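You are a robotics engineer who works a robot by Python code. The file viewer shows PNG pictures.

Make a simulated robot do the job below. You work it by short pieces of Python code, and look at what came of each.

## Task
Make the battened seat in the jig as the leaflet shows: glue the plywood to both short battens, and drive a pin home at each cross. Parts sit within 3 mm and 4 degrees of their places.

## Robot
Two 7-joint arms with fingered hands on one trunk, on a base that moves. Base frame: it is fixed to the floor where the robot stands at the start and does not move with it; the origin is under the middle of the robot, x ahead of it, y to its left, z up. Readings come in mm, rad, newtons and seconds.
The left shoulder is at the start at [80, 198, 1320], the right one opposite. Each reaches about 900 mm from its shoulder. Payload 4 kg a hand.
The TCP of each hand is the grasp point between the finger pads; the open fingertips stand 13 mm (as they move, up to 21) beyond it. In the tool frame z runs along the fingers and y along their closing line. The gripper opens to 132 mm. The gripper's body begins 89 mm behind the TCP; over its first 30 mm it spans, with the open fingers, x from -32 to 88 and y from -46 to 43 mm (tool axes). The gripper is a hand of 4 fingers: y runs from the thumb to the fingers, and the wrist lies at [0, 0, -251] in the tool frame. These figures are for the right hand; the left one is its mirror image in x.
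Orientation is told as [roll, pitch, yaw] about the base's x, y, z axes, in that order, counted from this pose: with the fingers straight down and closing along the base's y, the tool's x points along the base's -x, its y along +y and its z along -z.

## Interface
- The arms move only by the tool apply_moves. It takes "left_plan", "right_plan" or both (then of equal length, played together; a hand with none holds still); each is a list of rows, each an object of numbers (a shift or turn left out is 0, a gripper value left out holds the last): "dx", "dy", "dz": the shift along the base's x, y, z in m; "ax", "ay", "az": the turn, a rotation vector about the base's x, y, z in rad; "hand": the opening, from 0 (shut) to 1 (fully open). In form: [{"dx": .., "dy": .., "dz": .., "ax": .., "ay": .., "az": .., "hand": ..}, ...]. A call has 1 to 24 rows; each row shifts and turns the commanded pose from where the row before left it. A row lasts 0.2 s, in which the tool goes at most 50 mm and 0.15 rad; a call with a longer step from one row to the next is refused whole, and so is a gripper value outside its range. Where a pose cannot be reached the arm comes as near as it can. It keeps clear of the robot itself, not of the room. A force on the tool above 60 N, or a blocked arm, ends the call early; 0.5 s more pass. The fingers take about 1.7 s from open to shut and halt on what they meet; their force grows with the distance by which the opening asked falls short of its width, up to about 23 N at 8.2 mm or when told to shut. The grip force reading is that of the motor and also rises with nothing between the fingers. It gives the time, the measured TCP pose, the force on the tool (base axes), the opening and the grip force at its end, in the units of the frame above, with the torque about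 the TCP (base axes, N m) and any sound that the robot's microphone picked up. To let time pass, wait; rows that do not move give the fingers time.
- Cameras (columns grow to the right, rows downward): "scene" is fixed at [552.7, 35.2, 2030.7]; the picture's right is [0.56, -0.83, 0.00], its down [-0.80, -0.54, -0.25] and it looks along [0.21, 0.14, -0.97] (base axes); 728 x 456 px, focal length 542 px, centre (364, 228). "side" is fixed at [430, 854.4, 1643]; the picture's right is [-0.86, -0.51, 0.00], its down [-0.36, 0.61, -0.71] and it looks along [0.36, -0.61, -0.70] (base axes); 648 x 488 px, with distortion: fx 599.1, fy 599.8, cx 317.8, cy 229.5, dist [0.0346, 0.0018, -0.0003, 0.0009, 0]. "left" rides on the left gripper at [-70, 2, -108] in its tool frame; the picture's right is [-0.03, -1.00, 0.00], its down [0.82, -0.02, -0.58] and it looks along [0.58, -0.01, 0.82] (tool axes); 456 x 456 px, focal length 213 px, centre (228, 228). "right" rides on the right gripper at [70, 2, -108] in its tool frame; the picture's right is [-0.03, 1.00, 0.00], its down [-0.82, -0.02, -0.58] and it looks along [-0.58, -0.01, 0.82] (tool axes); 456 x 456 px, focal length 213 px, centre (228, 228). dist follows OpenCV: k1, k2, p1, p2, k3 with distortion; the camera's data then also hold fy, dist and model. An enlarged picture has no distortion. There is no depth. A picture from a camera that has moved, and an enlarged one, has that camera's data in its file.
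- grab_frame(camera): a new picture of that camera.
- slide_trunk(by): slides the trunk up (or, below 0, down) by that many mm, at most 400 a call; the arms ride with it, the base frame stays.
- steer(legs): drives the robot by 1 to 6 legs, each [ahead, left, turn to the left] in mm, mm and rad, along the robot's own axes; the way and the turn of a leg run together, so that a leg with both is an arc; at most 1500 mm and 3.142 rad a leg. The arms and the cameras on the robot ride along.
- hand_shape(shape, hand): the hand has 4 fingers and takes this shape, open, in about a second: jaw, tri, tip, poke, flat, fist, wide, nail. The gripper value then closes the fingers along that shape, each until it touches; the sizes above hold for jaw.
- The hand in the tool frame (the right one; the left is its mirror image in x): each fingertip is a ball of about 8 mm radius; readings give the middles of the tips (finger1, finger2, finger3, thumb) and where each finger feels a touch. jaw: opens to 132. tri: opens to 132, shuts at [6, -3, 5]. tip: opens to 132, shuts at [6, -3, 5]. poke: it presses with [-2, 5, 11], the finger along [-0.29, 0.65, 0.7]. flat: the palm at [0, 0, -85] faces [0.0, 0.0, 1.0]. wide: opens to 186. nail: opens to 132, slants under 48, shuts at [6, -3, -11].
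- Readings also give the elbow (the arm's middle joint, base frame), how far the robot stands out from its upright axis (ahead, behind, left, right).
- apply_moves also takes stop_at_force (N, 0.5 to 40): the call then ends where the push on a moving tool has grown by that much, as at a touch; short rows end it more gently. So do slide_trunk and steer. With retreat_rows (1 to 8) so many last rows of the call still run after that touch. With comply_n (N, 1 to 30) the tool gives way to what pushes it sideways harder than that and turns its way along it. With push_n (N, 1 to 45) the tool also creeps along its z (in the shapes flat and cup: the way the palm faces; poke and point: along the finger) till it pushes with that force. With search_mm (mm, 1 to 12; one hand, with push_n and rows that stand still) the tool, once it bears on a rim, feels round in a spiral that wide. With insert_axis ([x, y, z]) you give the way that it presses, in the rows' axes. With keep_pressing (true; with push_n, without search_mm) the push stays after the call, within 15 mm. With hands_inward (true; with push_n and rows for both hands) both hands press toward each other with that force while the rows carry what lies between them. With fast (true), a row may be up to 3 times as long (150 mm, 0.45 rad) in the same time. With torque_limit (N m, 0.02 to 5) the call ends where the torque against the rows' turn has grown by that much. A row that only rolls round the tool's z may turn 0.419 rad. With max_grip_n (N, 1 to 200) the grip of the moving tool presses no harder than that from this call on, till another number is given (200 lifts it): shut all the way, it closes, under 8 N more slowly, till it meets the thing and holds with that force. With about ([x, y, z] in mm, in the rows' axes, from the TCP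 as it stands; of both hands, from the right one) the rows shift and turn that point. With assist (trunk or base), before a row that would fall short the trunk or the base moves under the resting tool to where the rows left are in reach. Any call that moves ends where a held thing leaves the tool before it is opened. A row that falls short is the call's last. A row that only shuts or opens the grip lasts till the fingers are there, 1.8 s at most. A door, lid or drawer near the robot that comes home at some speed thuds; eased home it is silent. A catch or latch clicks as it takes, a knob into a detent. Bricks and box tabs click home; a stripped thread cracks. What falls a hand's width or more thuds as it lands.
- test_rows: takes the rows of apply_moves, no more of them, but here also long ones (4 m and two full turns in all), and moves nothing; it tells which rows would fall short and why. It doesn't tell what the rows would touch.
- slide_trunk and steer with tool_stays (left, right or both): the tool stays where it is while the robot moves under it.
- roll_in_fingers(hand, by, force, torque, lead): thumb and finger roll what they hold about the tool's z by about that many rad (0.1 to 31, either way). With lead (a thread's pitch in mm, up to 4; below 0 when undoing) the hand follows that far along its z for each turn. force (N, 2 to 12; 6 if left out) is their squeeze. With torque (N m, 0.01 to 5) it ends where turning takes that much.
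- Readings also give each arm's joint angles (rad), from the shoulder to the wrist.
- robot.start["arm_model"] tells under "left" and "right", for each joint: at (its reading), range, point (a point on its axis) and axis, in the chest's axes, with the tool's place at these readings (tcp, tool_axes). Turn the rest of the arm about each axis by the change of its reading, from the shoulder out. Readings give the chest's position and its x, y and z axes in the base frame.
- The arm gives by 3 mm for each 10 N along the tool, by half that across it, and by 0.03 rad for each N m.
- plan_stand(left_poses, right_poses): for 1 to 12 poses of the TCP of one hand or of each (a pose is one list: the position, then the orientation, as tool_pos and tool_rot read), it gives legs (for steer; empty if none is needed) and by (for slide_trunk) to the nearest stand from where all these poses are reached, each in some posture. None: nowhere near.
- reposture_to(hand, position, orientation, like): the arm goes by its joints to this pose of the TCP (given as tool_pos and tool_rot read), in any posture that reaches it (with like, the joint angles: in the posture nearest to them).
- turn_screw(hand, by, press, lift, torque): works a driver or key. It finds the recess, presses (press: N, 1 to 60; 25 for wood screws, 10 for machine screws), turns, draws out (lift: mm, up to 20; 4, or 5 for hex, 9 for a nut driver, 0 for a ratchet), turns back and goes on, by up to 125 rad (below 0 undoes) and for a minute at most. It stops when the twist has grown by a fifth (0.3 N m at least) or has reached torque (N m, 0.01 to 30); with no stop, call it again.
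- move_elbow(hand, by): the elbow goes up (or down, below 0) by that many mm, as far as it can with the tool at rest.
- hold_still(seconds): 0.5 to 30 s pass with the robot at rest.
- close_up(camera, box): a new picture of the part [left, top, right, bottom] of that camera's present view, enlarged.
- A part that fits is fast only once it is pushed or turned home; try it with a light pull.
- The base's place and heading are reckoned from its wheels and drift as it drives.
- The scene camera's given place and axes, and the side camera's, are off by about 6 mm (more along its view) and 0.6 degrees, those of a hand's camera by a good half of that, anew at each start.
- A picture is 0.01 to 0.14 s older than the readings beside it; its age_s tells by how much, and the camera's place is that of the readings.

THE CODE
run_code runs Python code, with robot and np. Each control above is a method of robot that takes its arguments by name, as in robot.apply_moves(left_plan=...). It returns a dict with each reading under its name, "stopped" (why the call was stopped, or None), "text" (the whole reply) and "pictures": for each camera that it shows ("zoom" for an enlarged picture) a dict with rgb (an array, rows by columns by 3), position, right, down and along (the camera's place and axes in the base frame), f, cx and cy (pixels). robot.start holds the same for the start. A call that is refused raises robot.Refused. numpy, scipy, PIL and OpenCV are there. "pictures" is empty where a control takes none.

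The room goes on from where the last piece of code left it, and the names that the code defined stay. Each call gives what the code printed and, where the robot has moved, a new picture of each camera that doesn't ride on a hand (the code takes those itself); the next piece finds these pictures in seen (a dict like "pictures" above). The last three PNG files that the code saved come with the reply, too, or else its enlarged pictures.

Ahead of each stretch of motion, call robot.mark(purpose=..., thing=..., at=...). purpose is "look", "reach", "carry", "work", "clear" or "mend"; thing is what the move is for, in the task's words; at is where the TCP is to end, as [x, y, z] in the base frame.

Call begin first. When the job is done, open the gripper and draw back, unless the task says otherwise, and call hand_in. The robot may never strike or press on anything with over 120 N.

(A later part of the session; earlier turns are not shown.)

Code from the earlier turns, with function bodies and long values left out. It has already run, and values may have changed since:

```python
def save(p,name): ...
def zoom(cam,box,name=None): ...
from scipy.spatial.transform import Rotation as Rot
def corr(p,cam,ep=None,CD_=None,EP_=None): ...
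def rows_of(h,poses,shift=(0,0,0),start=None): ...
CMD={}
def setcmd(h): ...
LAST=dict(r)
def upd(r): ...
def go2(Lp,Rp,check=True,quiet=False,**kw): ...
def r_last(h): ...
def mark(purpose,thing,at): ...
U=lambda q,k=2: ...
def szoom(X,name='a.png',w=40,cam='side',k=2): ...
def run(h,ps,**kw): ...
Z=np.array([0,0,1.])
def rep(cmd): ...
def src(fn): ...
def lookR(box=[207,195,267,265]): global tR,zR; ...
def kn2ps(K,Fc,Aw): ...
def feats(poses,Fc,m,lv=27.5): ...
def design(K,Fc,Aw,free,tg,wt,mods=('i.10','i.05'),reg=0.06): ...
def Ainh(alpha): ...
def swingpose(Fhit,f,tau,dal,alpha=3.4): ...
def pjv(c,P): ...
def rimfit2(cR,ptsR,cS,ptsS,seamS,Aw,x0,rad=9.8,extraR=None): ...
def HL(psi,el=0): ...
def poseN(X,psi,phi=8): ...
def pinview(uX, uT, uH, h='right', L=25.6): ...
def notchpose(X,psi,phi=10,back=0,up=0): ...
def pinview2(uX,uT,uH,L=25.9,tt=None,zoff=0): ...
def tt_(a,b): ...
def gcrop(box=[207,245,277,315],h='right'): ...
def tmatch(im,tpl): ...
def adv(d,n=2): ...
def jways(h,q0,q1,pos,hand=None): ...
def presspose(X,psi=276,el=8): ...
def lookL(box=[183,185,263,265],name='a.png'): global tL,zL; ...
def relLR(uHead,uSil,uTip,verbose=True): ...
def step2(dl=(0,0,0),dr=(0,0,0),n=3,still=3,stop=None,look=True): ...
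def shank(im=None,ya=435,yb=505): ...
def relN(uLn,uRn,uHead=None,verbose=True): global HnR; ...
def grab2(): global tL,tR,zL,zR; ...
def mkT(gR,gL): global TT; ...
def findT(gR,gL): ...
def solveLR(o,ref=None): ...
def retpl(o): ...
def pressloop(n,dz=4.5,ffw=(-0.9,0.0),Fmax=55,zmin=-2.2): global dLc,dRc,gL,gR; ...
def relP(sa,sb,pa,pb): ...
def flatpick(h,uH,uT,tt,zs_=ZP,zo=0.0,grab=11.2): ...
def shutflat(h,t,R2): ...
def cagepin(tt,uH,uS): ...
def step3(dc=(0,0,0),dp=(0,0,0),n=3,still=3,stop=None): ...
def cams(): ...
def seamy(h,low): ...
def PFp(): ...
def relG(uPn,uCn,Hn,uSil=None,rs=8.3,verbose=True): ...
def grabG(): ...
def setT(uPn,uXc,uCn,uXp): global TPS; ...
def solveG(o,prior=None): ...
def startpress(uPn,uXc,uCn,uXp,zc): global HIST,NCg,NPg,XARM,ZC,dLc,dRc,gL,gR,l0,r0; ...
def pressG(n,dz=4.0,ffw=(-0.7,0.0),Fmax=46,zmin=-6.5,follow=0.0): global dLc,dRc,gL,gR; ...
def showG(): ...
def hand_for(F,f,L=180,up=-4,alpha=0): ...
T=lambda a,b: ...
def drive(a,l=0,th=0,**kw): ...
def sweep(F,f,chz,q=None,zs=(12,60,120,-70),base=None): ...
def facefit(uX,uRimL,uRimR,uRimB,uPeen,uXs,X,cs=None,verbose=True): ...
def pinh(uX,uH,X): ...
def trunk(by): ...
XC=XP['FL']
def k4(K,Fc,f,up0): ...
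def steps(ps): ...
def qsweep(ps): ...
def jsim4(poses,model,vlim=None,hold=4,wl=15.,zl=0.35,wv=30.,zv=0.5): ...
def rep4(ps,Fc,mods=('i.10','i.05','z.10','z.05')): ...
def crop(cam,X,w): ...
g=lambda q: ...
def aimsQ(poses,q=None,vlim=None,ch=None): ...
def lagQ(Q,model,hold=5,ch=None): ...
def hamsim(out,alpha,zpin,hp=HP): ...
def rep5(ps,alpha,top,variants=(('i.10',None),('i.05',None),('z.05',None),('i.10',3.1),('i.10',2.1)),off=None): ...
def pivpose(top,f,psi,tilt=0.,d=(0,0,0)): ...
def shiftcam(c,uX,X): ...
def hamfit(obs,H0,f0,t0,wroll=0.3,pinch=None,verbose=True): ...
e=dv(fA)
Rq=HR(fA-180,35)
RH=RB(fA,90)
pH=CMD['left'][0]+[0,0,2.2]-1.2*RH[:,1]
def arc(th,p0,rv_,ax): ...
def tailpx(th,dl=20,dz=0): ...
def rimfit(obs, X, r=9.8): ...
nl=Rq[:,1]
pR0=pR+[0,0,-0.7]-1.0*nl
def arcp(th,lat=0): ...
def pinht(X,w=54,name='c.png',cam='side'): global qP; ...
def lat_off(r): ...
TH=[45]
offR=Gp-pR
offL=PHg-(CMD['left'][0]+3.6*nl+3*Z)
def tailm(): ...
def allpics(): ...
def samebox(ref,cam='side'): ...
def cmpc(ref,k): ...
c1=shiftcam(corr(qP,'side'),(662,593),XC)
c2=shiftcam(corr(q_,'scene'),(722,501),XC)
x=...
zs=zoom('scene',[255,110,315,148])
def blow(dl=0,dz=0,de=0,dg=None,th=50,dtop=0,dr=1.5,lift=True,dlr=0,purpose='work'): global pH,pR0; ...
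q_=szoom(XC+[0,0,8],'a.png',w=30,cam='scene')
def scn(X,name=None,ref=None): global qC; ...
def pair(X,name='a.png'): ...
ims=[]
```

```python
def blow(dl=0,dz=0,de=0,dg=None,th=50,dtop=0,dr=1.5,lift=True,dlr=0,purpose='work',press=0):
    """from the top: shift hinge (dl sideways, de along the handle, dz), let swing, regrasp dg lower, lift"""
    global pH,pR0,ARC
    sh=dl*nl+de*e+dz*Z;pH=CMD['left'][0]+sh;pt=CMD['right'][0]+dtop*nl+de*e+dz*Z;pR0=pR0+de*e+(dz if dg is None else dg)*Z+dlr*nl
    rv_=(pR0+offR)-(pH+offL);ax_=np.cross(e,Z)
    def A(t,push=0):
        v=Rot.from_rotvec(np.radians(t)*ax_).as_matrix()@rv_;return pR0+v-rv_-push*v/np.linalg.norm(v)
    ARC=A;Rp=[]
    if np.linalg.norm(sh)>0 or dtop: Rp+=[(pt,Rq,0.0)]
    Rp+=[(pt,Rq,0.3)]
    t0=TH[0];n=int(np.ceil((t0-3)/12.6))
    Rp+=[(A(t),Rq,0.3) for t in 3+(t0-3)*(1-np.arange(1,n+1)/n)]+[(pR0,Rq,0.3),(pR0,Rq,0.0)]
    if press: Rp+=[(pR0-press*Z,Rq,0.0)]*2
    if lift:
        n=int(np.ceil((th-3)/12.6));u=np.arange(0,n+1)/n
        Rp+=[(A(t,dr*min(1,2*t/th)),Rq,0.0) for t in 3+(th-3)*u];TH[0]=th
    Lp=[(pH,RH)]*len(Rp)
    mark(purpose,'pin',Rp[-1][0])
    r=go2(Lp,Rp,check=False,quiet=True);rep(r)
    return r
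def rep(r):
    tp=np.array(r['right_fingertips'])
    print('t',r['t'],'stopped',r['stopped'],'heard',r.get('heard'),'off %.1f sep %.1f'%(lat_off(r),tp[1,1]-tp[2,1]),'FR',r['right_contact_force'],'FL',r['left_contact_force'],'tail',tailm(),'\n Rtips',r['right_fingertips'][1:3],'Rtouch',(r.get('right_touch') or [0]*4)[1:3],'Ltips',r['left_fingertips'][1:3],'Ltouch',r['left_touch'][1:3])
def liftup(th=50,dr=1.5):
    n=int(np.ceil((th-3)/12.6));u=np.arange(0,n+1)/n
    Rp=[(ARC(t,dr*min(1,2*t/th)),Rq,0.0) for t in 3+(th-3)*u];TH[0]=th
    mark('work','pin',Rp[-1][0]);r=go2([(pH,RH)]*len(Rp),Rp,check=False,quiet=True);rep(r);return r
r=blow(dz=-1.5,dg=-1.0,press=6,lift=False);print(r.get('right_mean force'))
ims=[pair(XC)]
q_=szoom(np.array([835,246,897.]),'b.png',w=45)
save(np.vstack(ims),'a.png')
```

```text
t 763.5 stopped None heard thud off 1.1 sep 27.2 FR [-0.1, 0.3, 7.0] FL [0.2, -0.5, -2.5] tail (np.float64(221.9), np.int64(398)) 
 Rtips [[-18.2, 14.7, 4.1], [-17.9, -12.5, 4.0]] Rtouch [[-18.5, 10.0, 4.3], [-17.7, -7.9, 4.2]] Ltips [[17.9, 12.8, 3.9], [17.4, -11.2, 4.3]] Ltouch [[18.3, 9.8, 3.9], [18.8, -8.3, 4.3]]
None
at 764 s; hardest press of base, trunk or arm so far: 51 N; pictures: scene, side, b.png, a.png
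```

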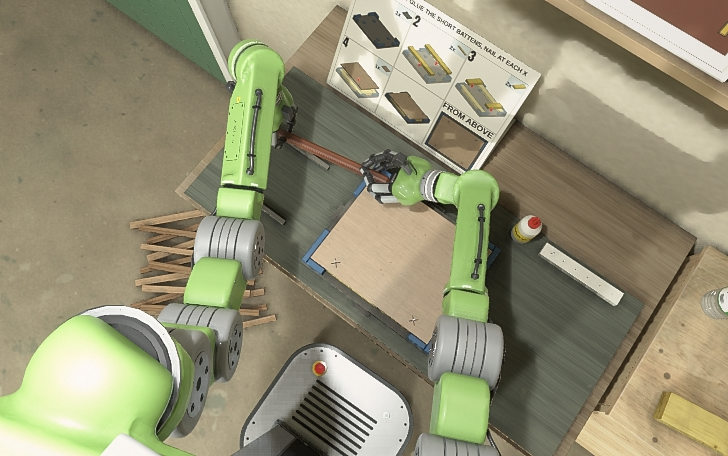

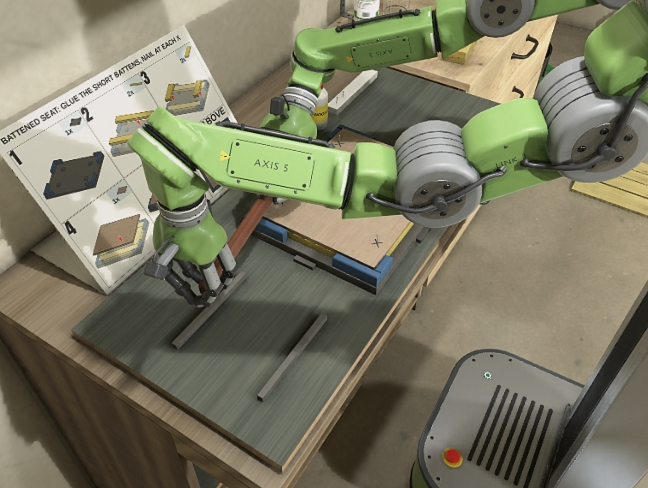

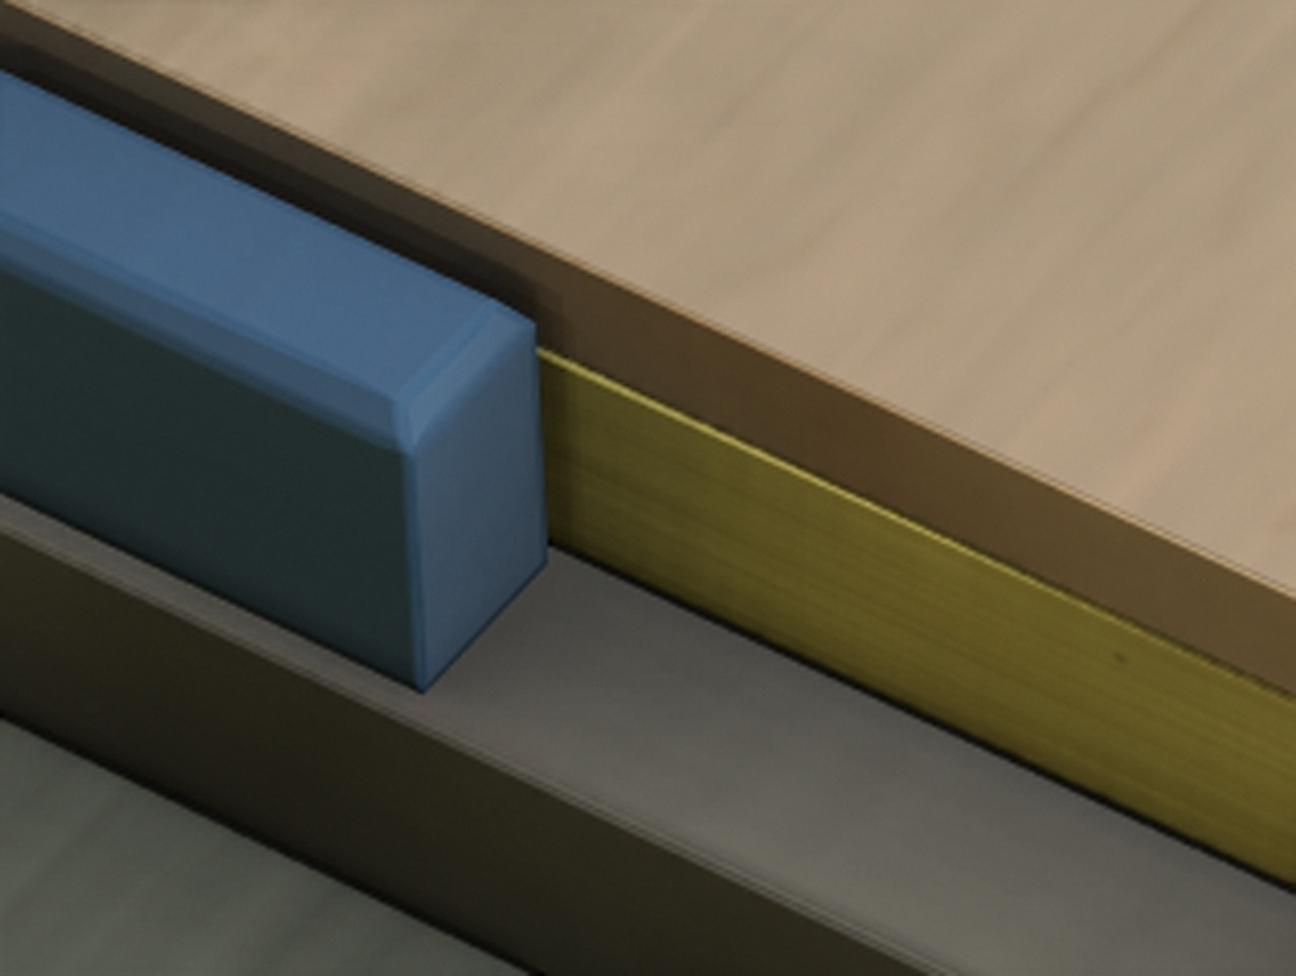

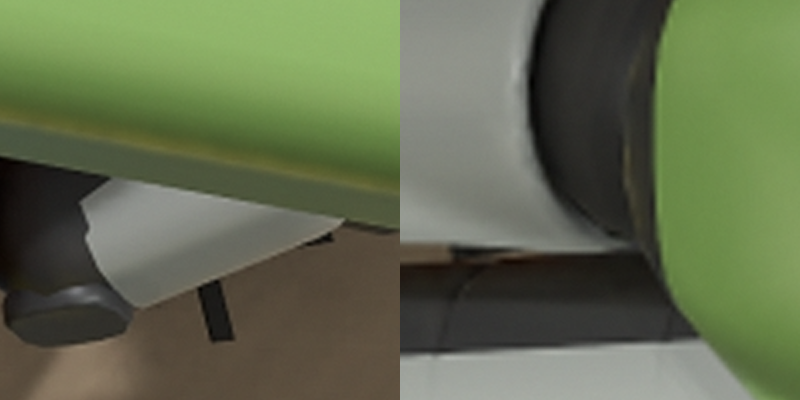

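```python
r=liftup();ims=[pair(XC)];save(np.vstack(ims),'a.png')
```

```text
t 765.1 stopped None heard None off 1.1 sep 27.2 FR [0.8, -2.1, -1.7] FL [0.1, 0.7, -0.8] tail (np.float64(246.9), np.int64(402)) 
 Rtips [[-18.2, 14.7, 4.1], [-17.9, -12.5, 4.0]] Rtouch [[-18.2, 10.5, 3.3], [-18.9, -7.6, 3.6]] Ltips [[17.9, 12.8, 3.9], [17.8, -10.4, 3.5]] Ltouch [[18.3, 10.6, 5.8], [18.2, -7.9, 5.9]]
at 765 s; hardest press of base, trunk or arm so far: 51 N; pictures: scene, side, a.png
```

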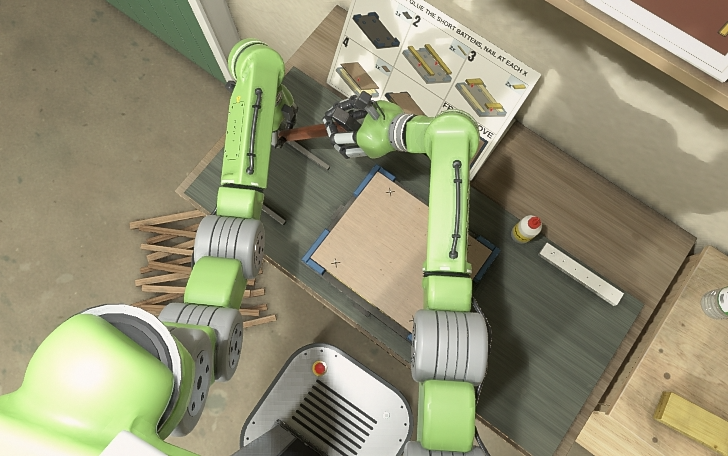

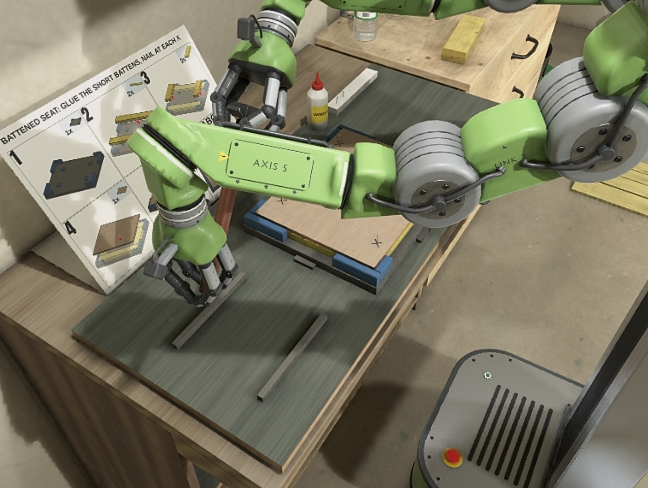

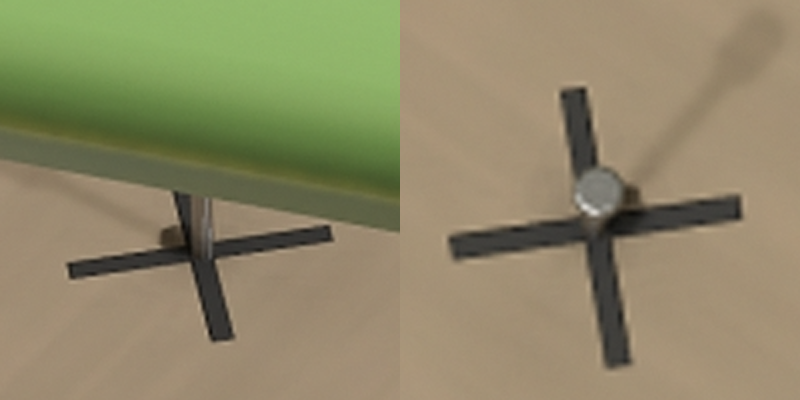

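```python
def ok(r,c=1.3):
    tp=np.array(r['right_fingertips']);return not(r['stopped'] or abs(lat_off(r)-c)>3.5 or tp[1,1]-tp[2,1]<20)
ims=[]
for i in range(3):
    r=blow(dz=-1.4,dg=-1.4,dr=2.5);ims.append(pair(XC))
    if not ok(r): break
save(np.vstack(ims),'a.png')
```

```text
t 770.6 stopped None heard thud off 4.3 sep 10.0 FR [-0.3, -1.2, -0.2] FL [0.7, 0.3, -0.9] tail (np.float64(223.3), np.int64(400)) 
 Rtips [[-18.3, 9.3, 1.8], [-18.0, -0.7, 1.7]] Rtouch [0, 0] Ltips [[17.9, 12.8, 3.9], [18.1, -10.8, 3.7]] Ltouch [[17.5, 9.9, 4.7], [19.1, -8.4, 3.9]]
at 771 s; hardest press of base, trunk or arm so far: 51 N; pictures: scene, side, a.png
```

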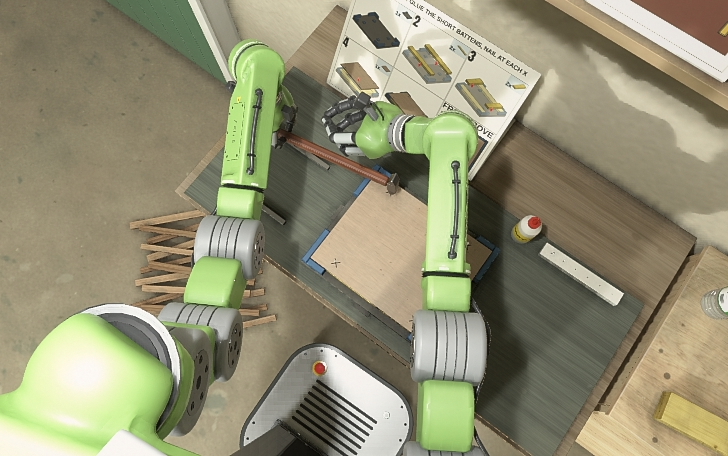

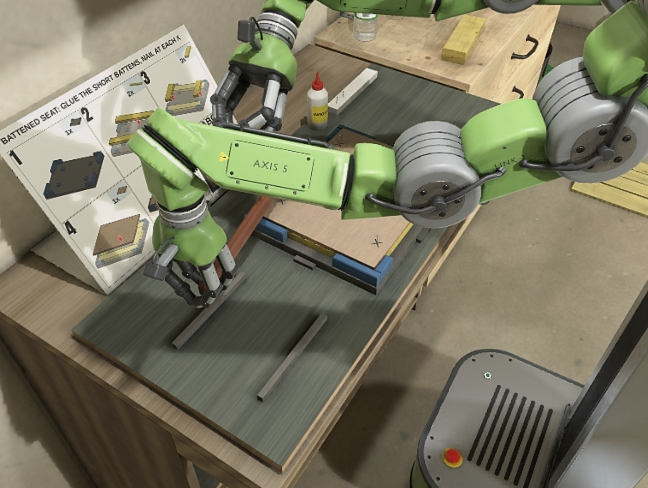

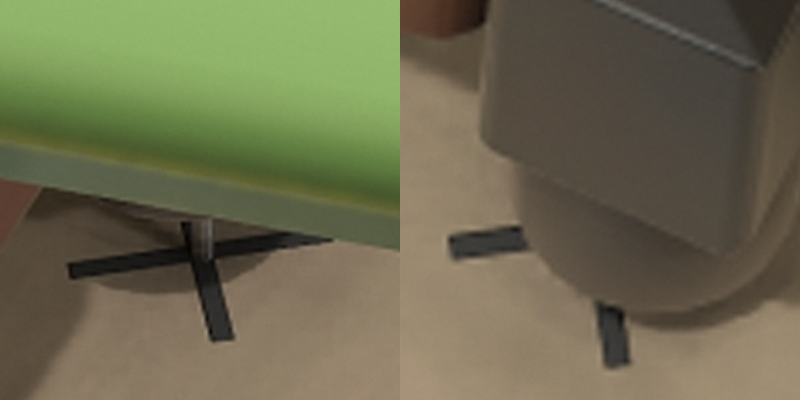

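```python
pt=CMD['right'][0];t0=50;n=4
Rp=[(pt,Rq,0.3)]+[(ARC(t),Rq,0.3) for t in 3+(t0-3)*(1-np.arange(1,n+1)/n)]+[(pR0,Rq,0.3)]
mark('mend','hammer',pR0)
r=run('right',Rp);print(r_last('right')[0],pR0,r['chest position'])
lookR([128,110,348,330]);q_=szoom(pR0+offR,'c.png',w=70);zs=szoom(pR0+offR,'a.png',w=60,cam='scene')
```

```text
t 773.0 stopped: None
  right [881.5, 244.6, 976.0] [ -0.2  55.1 -82.1] F [-0.1, 0.2, 0.3] T [0.01, -0.02, -0.01] gap 38.7 grip 0.1 q [-0.401, 0.597, 0.449, 0.253, 1.419, -1.415, 0.323]
  >> right joints allow a turn about the tool's z of: [2.793, -3.491] | hardest press of base, trunk or arm so far: 51 N | stops so far: 2
 tips [[18.4, 27.2, 4.7], [-18.8, 27.9, 5.1], [-17.4, -27.0, 5.6], [18.1, -27.1, 4.9]] touch None meanF None
[878.44987595 241.38636067 976.        ] [878.75050327 243.98633209 976.30612604] [332.6, 20.6, 1431.6]
at 773 s; hardest press of base, trunk or arm so far: 51 N; pictures: scene, side, b.png, c.png, a.png
```

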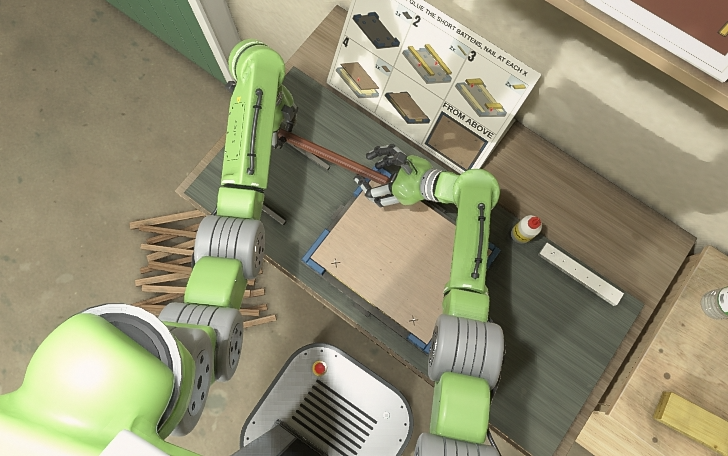

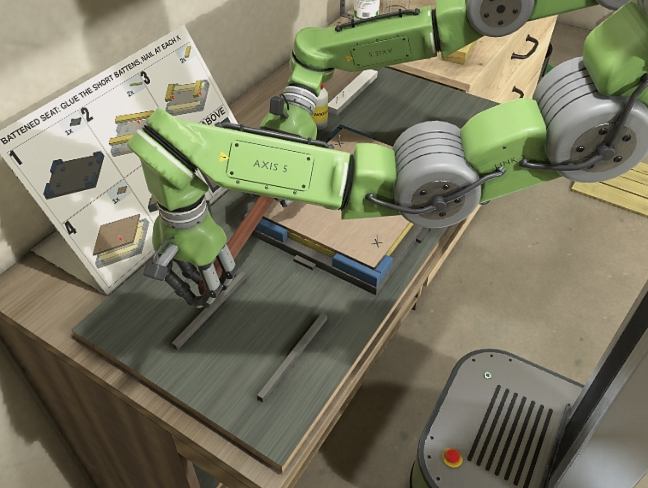

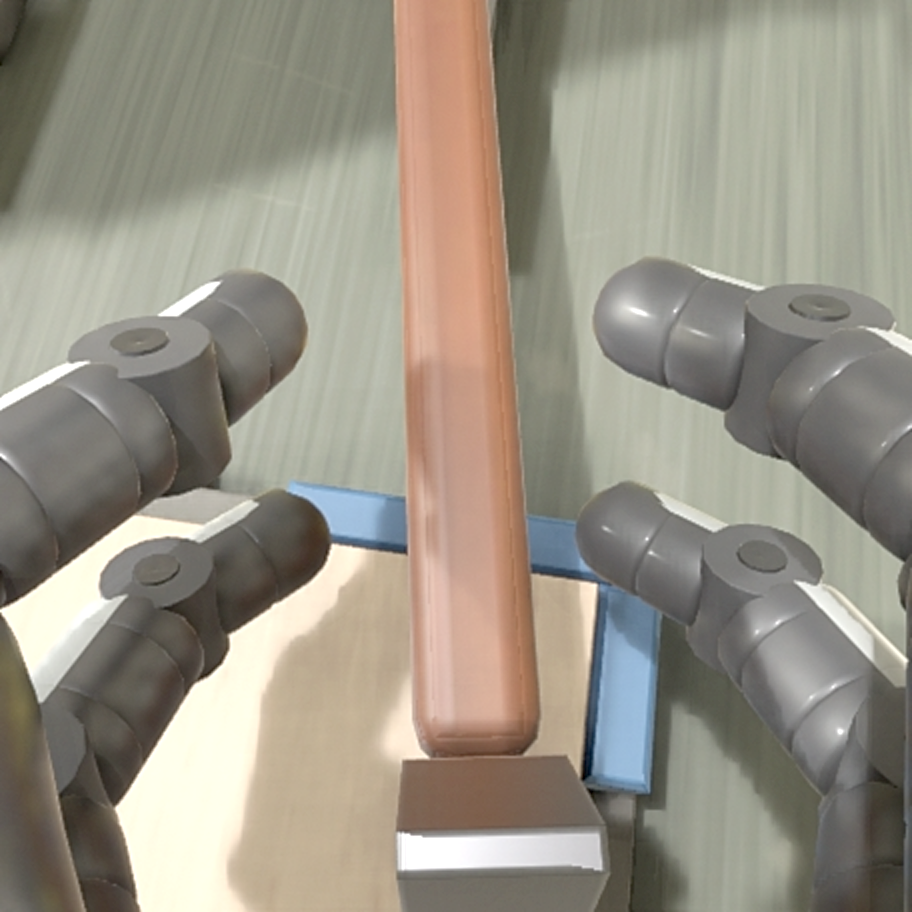

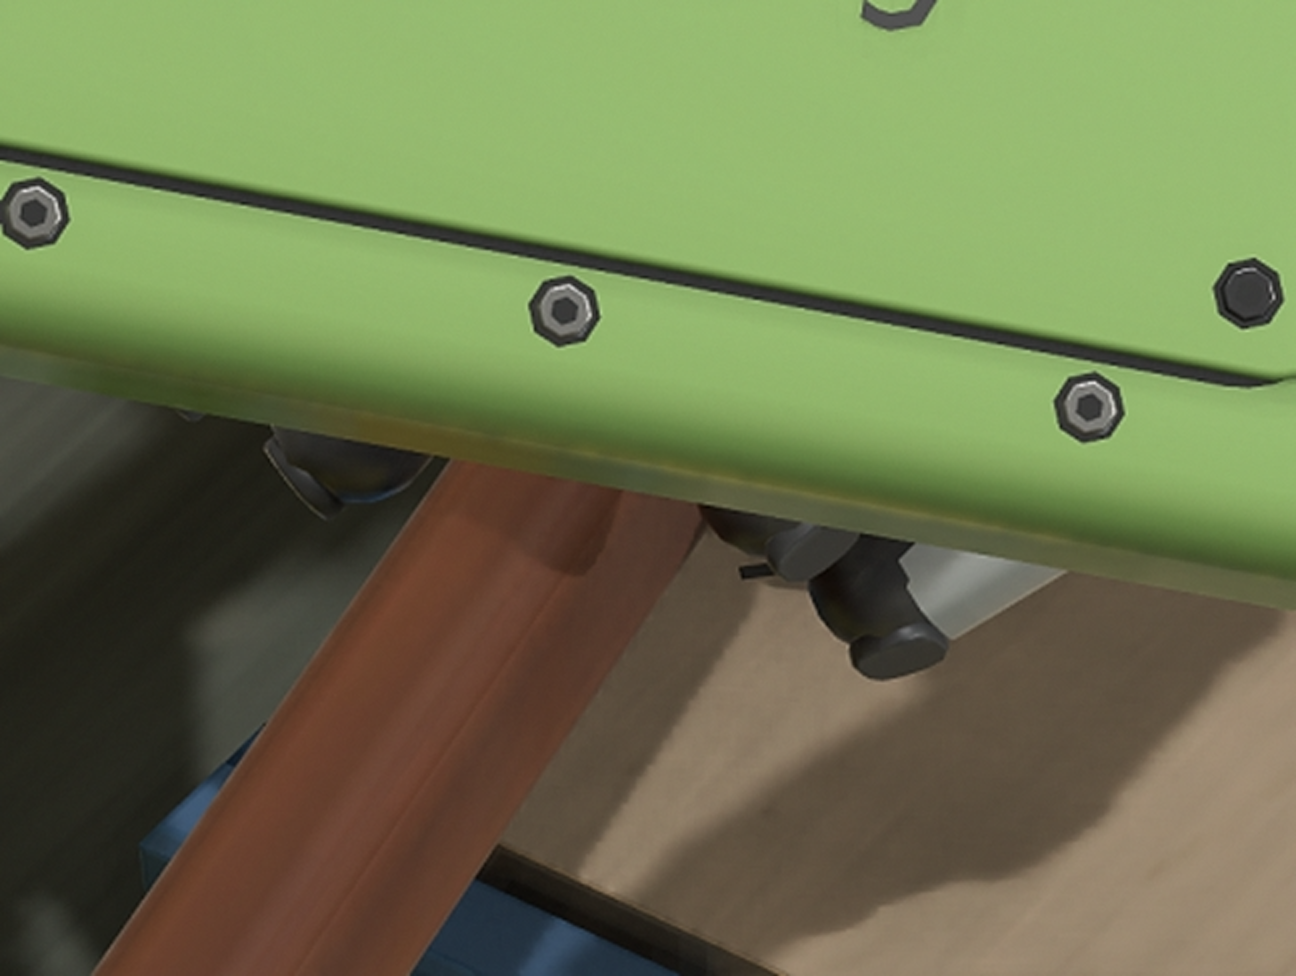

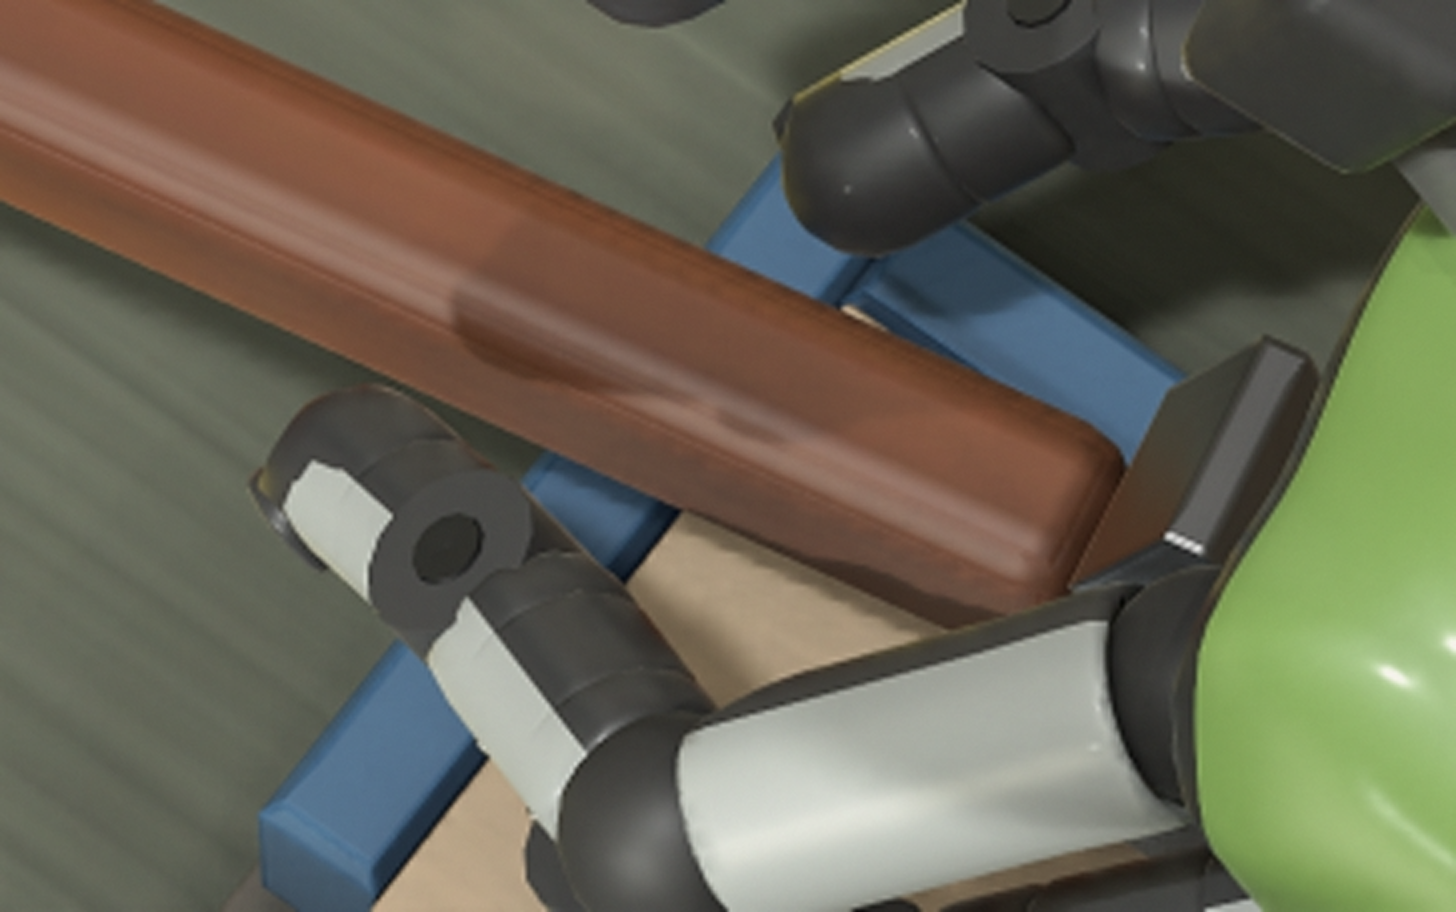

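```python
def mkarc():
    global ARC
    rv_=(pR0+offR)-(pH+offL);ax_=np.cross(e,Z);p0=pR0.copy()
    def A(t,push=0):
        v=Rot.from_rotvec(np.radians(t)*ax_).as_matrix()@rv_;return p0+v-rv_-push*v/np.linalg.norm(v)
    ARC=A
def held(r):
    tp=np.array(r['right_fingertips']);return (not r['stopped']) and tp[1,1]-tp[2,1]>21
def liftup(th=50,dr=2.0,dl=0,de=0,dz=0,dtop=None):
    """lift the head; on the way both hands shift to the next blow's place"""
    global pH,pR0
    mkarc();sh=dl*nl+de*e+dz*Z;st=(dl if dtop is None else dtop)*nl+de*e+dz*Z
    n=int(np.ceil((th-3)/12.6));ts=3+(th-3)*np.arange(0,n+1)/n;w=np.clip((ts-3)/(th-3),0,1)
    Rp=[(ARC(t,dr*min(1,2*t/th))+k*st,Rq,0.0) for t,k in zip(ts,w)];Lp=[(pH+k*sh,RH) for k in w];TH[0]=th
    mark('work','pin',Rp[-1][0]);r=go2(Lp,Rp,check=False,quiet=True);pH=pH+sh;pR0=pR0+de*e+dz*Z;rep(r);return r
def swing(dg=0,dlr=0,dge=0,close=True):
    global pR0
    pR0=pR0+dg*Z+dlr*nl+dge*e;mkarc();pt=CMD['right'][0];t0=TH[0];n=int(np.ceil((t0-3)/12.6))
    Rp=[(pt,Rq,0.3)]+[(ARC(t),Rq,0.3) for t in 3+(t0-3)*(1-np.arange(1,n+1)/n)]+[(pR0+0.3*Z,Rq,0.3),(pR0,Rq,0.3)]+([(pR0,Rq,0.0)] if close else [])
    mark('work','pin',pR0);rows=rows_of('right',Rp);r=robot.apply_moves(right_plan=rows);upd(r)
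    if r['stopped']: setcmd('right')
    else: CMD['right']=(pR0.copy(),Rq)
    tp=np.array(r['right_fingertips']);print('swing t',r['t'],r['stopped'],r.get('heard'),'off %.1f sep %.1f'%(lat_off(r),tp[1,1]-tp[2,1]),'F',r['right_contact_force'])
    return r
pR0=pR0+2*Z
mark('mend','hammer',pR0)
r=run('right',[(pR0,Rq,0.3),(pR0,Rq,0.0)])
if held(r):
    r=liftup(dl=-2.0,de=-3,dz=-1.4,dr=2.5);ims=[pair(XC)];save(np.vstack(ims),'a.png')
```

```text
t 775.8 stopped: None
  right [881.4, 244.0, 977.6] [ -0.3  55.1 -82.3] F [-0.1, 2.0, -2.7] T [0.02, 0.02, -0.02] gap 5.2 grip 23.3 q [-0.403, 0.581, 0.468, 0.257, 1.417, -1.421, 0.335]
  >> right joints allow a turn about the tool's z of: [2.793, -3.491] | hardest press of base, trunk or arm so far: 51 N | stops so far: 2
 tips [[17.6, 4.5, 4.5], [-17.8, 15.2, 4.5], [-18.1, -11.8, 5.3], [18.1, -4.7, 2.0]] touch [None, [-18.0, 10.2, 5.0], [-18.2, -8.2, 4.9], None] meanF None
t 777.4 stopped None heard None off 1.7 sep 27.0 FR [0.8, -0.4, -1.8] FL [-0.3, 2.1, 0.0] tail (np.float64(258.0), np.int64(402)) 
 Rtips [[-17.8, 15.2, 4.5], [-18.1, -11.8, 5.3]] Rtouch [[-17.9, 9.7, 5.5], [-17.9, -8.6, 5.3]] Ltips [[17.9, 12.8, 3.9], [18.7, -9.7, 3.8]] Ltouch [[18.0, 10.5, 4.9], [17.6, -8.2, 5.0]]
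at 778 s; hardest press of base, trunk or arm so far: 51 N; pictures: scene, side, a.png
```

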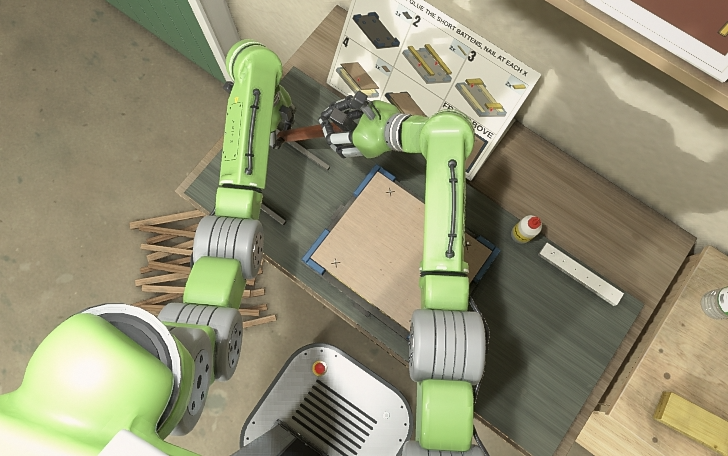

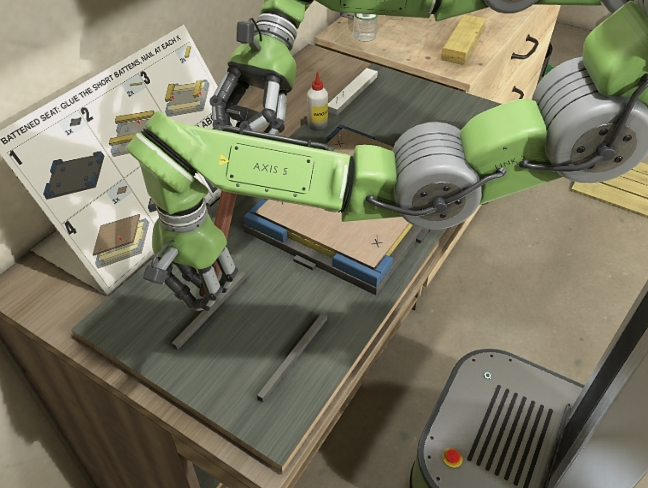

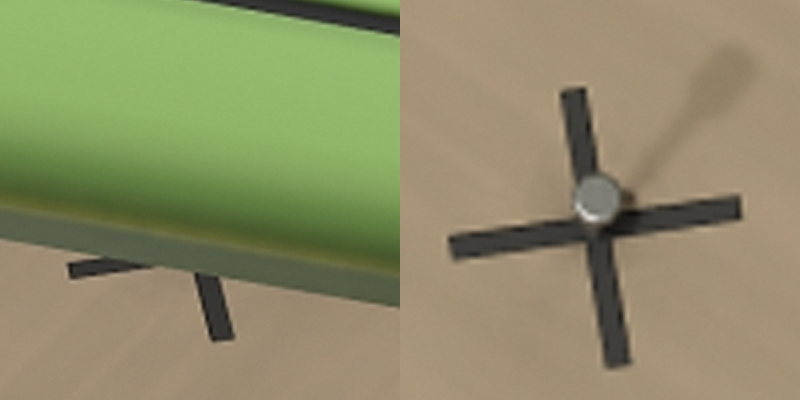

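```python
def peenpx():
    q=zoom('right',[128,110,348,330]);return q
ims=[];hs=[]
for i in range(3):
    r=swing(dg=-0.3,dge=3 if i==0 else 0)
    hs.append(U(peenpx(),1)[228:])
    if not held(r): break
    lo=lat_off(r)
    r=liftup(dz=-1.3,dr=5,dl=-0.5*(lo-1.3) if abs(lo-1.3)>1.5 else 0);ims.append(pair(XC))
    if not held(r): break
save(np.vstack(ims),'a.png');save(np.vstack(hs),'b.png')
```

```text
swing t 782.0 None thud off 0.7 sep 25.6 F [-0.1, 1.2, -0.8]
t 783.5 stopped None heard None off 0.7 sep 25.6 FR [-0.2, -2.1, -1.7] FL [-0.9, 2.3, -1.3] tail (np.float64(253.0), np.int64(402)) 
 Rtips [[-18.6, 13.5, 4.0], [-17.5, -12.1, 4.2]] Rtouch [[-17.2, 9.9, 4.1], [-17.9, -7.5, 4.4]] Ltips [[17.9, 12.8, 3.9], [18.7, -9.7, 3.8]] Ltouch [[18.4, 10.6, 6.2], [19.3, -7.4, 6.1]]
swing t 788.9 None thud off -0.2 sep 26.5 F [0.5, 0.9, -1.0]
t 790.6 stopped None heard None off -0.2 sep 26.5 FR [0.5, -1.3, -3.4] FL [-0.9, 1.4, 0.5] tail (np.float64(214.2), np.int64(402)) 
 Rtips [[-18.1, 13.0, 4.0], [-18.5, -13.5, 4.0]] Rtouch [[-17.8, 7.7, 3.9], [-18.6, -10.1, 4.3]] Ltips [[17.9, 12.8, 3.9], [18.7, -9.7, 3.8]] Ltouch [[17.4, 9.2, 7.7], [19.3, -8.4, 8.4]]
swing t 794.9 None thud off -0.4 sep 29.0 F [-0.4, 0.4, -0.9]
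t 796.6 stopped None heard None off 0.0 sep 26.1 FR [0.3, -0.3, -3.1] FL [-0.3, 1.0, 0.3] tail (np.float64(182.5), np.int64(462)) 
 Rtips [[-18.2, 13.1, 3.8], [-18.3, -13.0, 3.6]] Rtouch [[-17.0, 7.9, 3.8], [-18.3, -10.5, 4.7]] Ltips [[17.9, 12.8, 3.9], [18.7, -9.7, 3.8]] Ltouch [[19.5, 9.7, 8.3], [16.9, -8.2, 8.2]]
at 797 s; hardest press of base, trunk or arm so far: 51 N; pictures: scene, side, a.png, b.png
```

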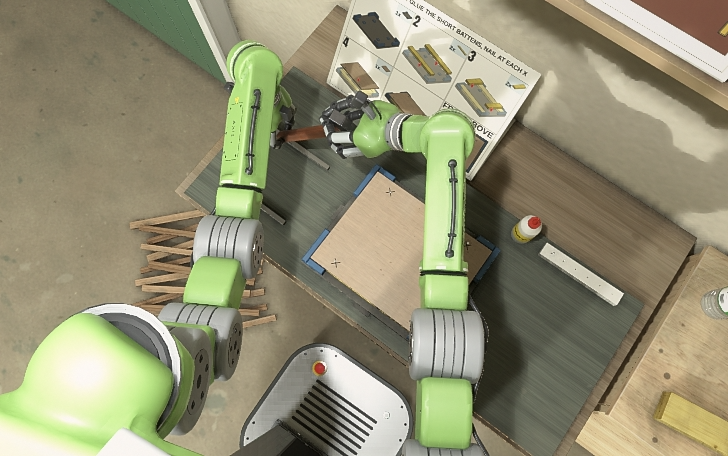

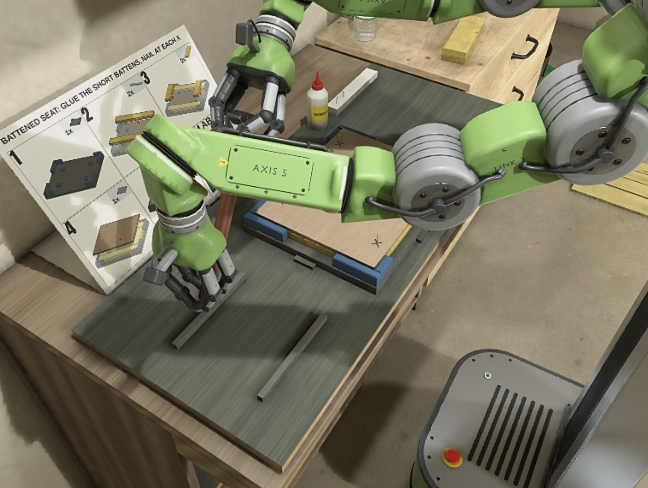

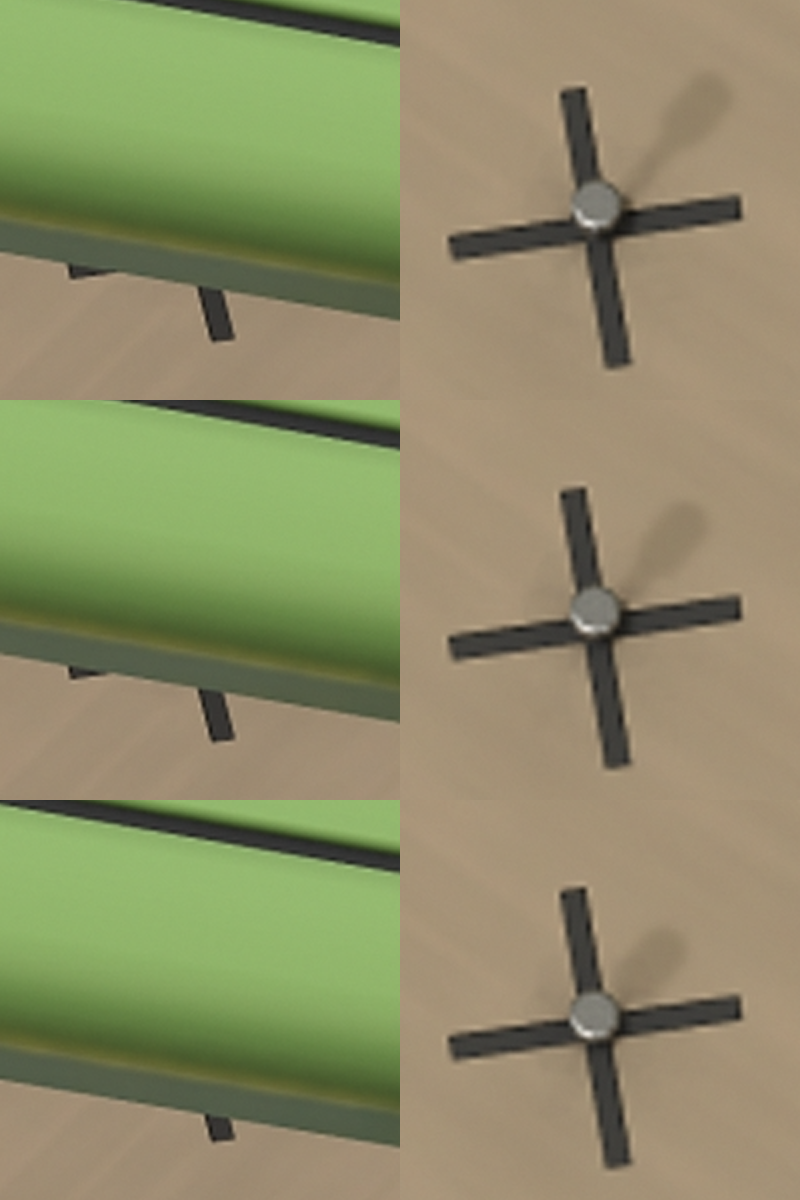

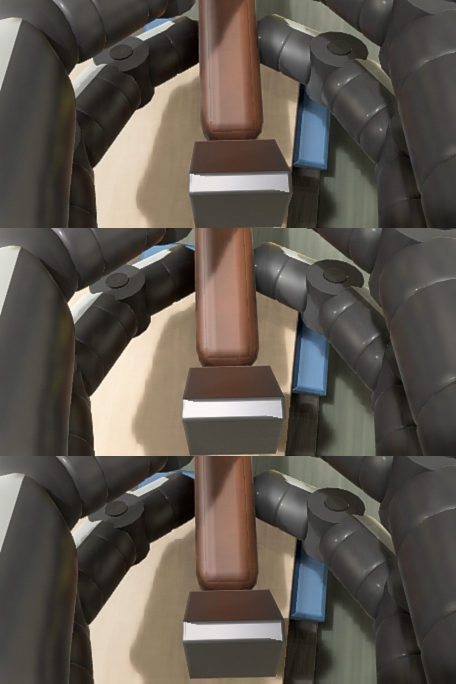

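```python
zs=zoom('scene',[255,110,315,148]);save(U(zs,2),'c.png')
lookL([193,195,253,255],'a.png')
q3=szoom(pH+offL,'b.png',w=60)
print(LAST['left_fingertips'],LAST['left_touch'])
```

```text
[[-18.1, 4.6, 3.3], [17.9, 12.8, 3.9], [18.7, -9.7, 3.8], [-18.4, -4.0, 4.6]] [None, [19.5, 9.7, 8.3], [16.9, -8.2, 8.2], None]
at 797 s; hardest press of base, trunk or arm so far: 51 N; pictures: c.png, a.png, b.png
```

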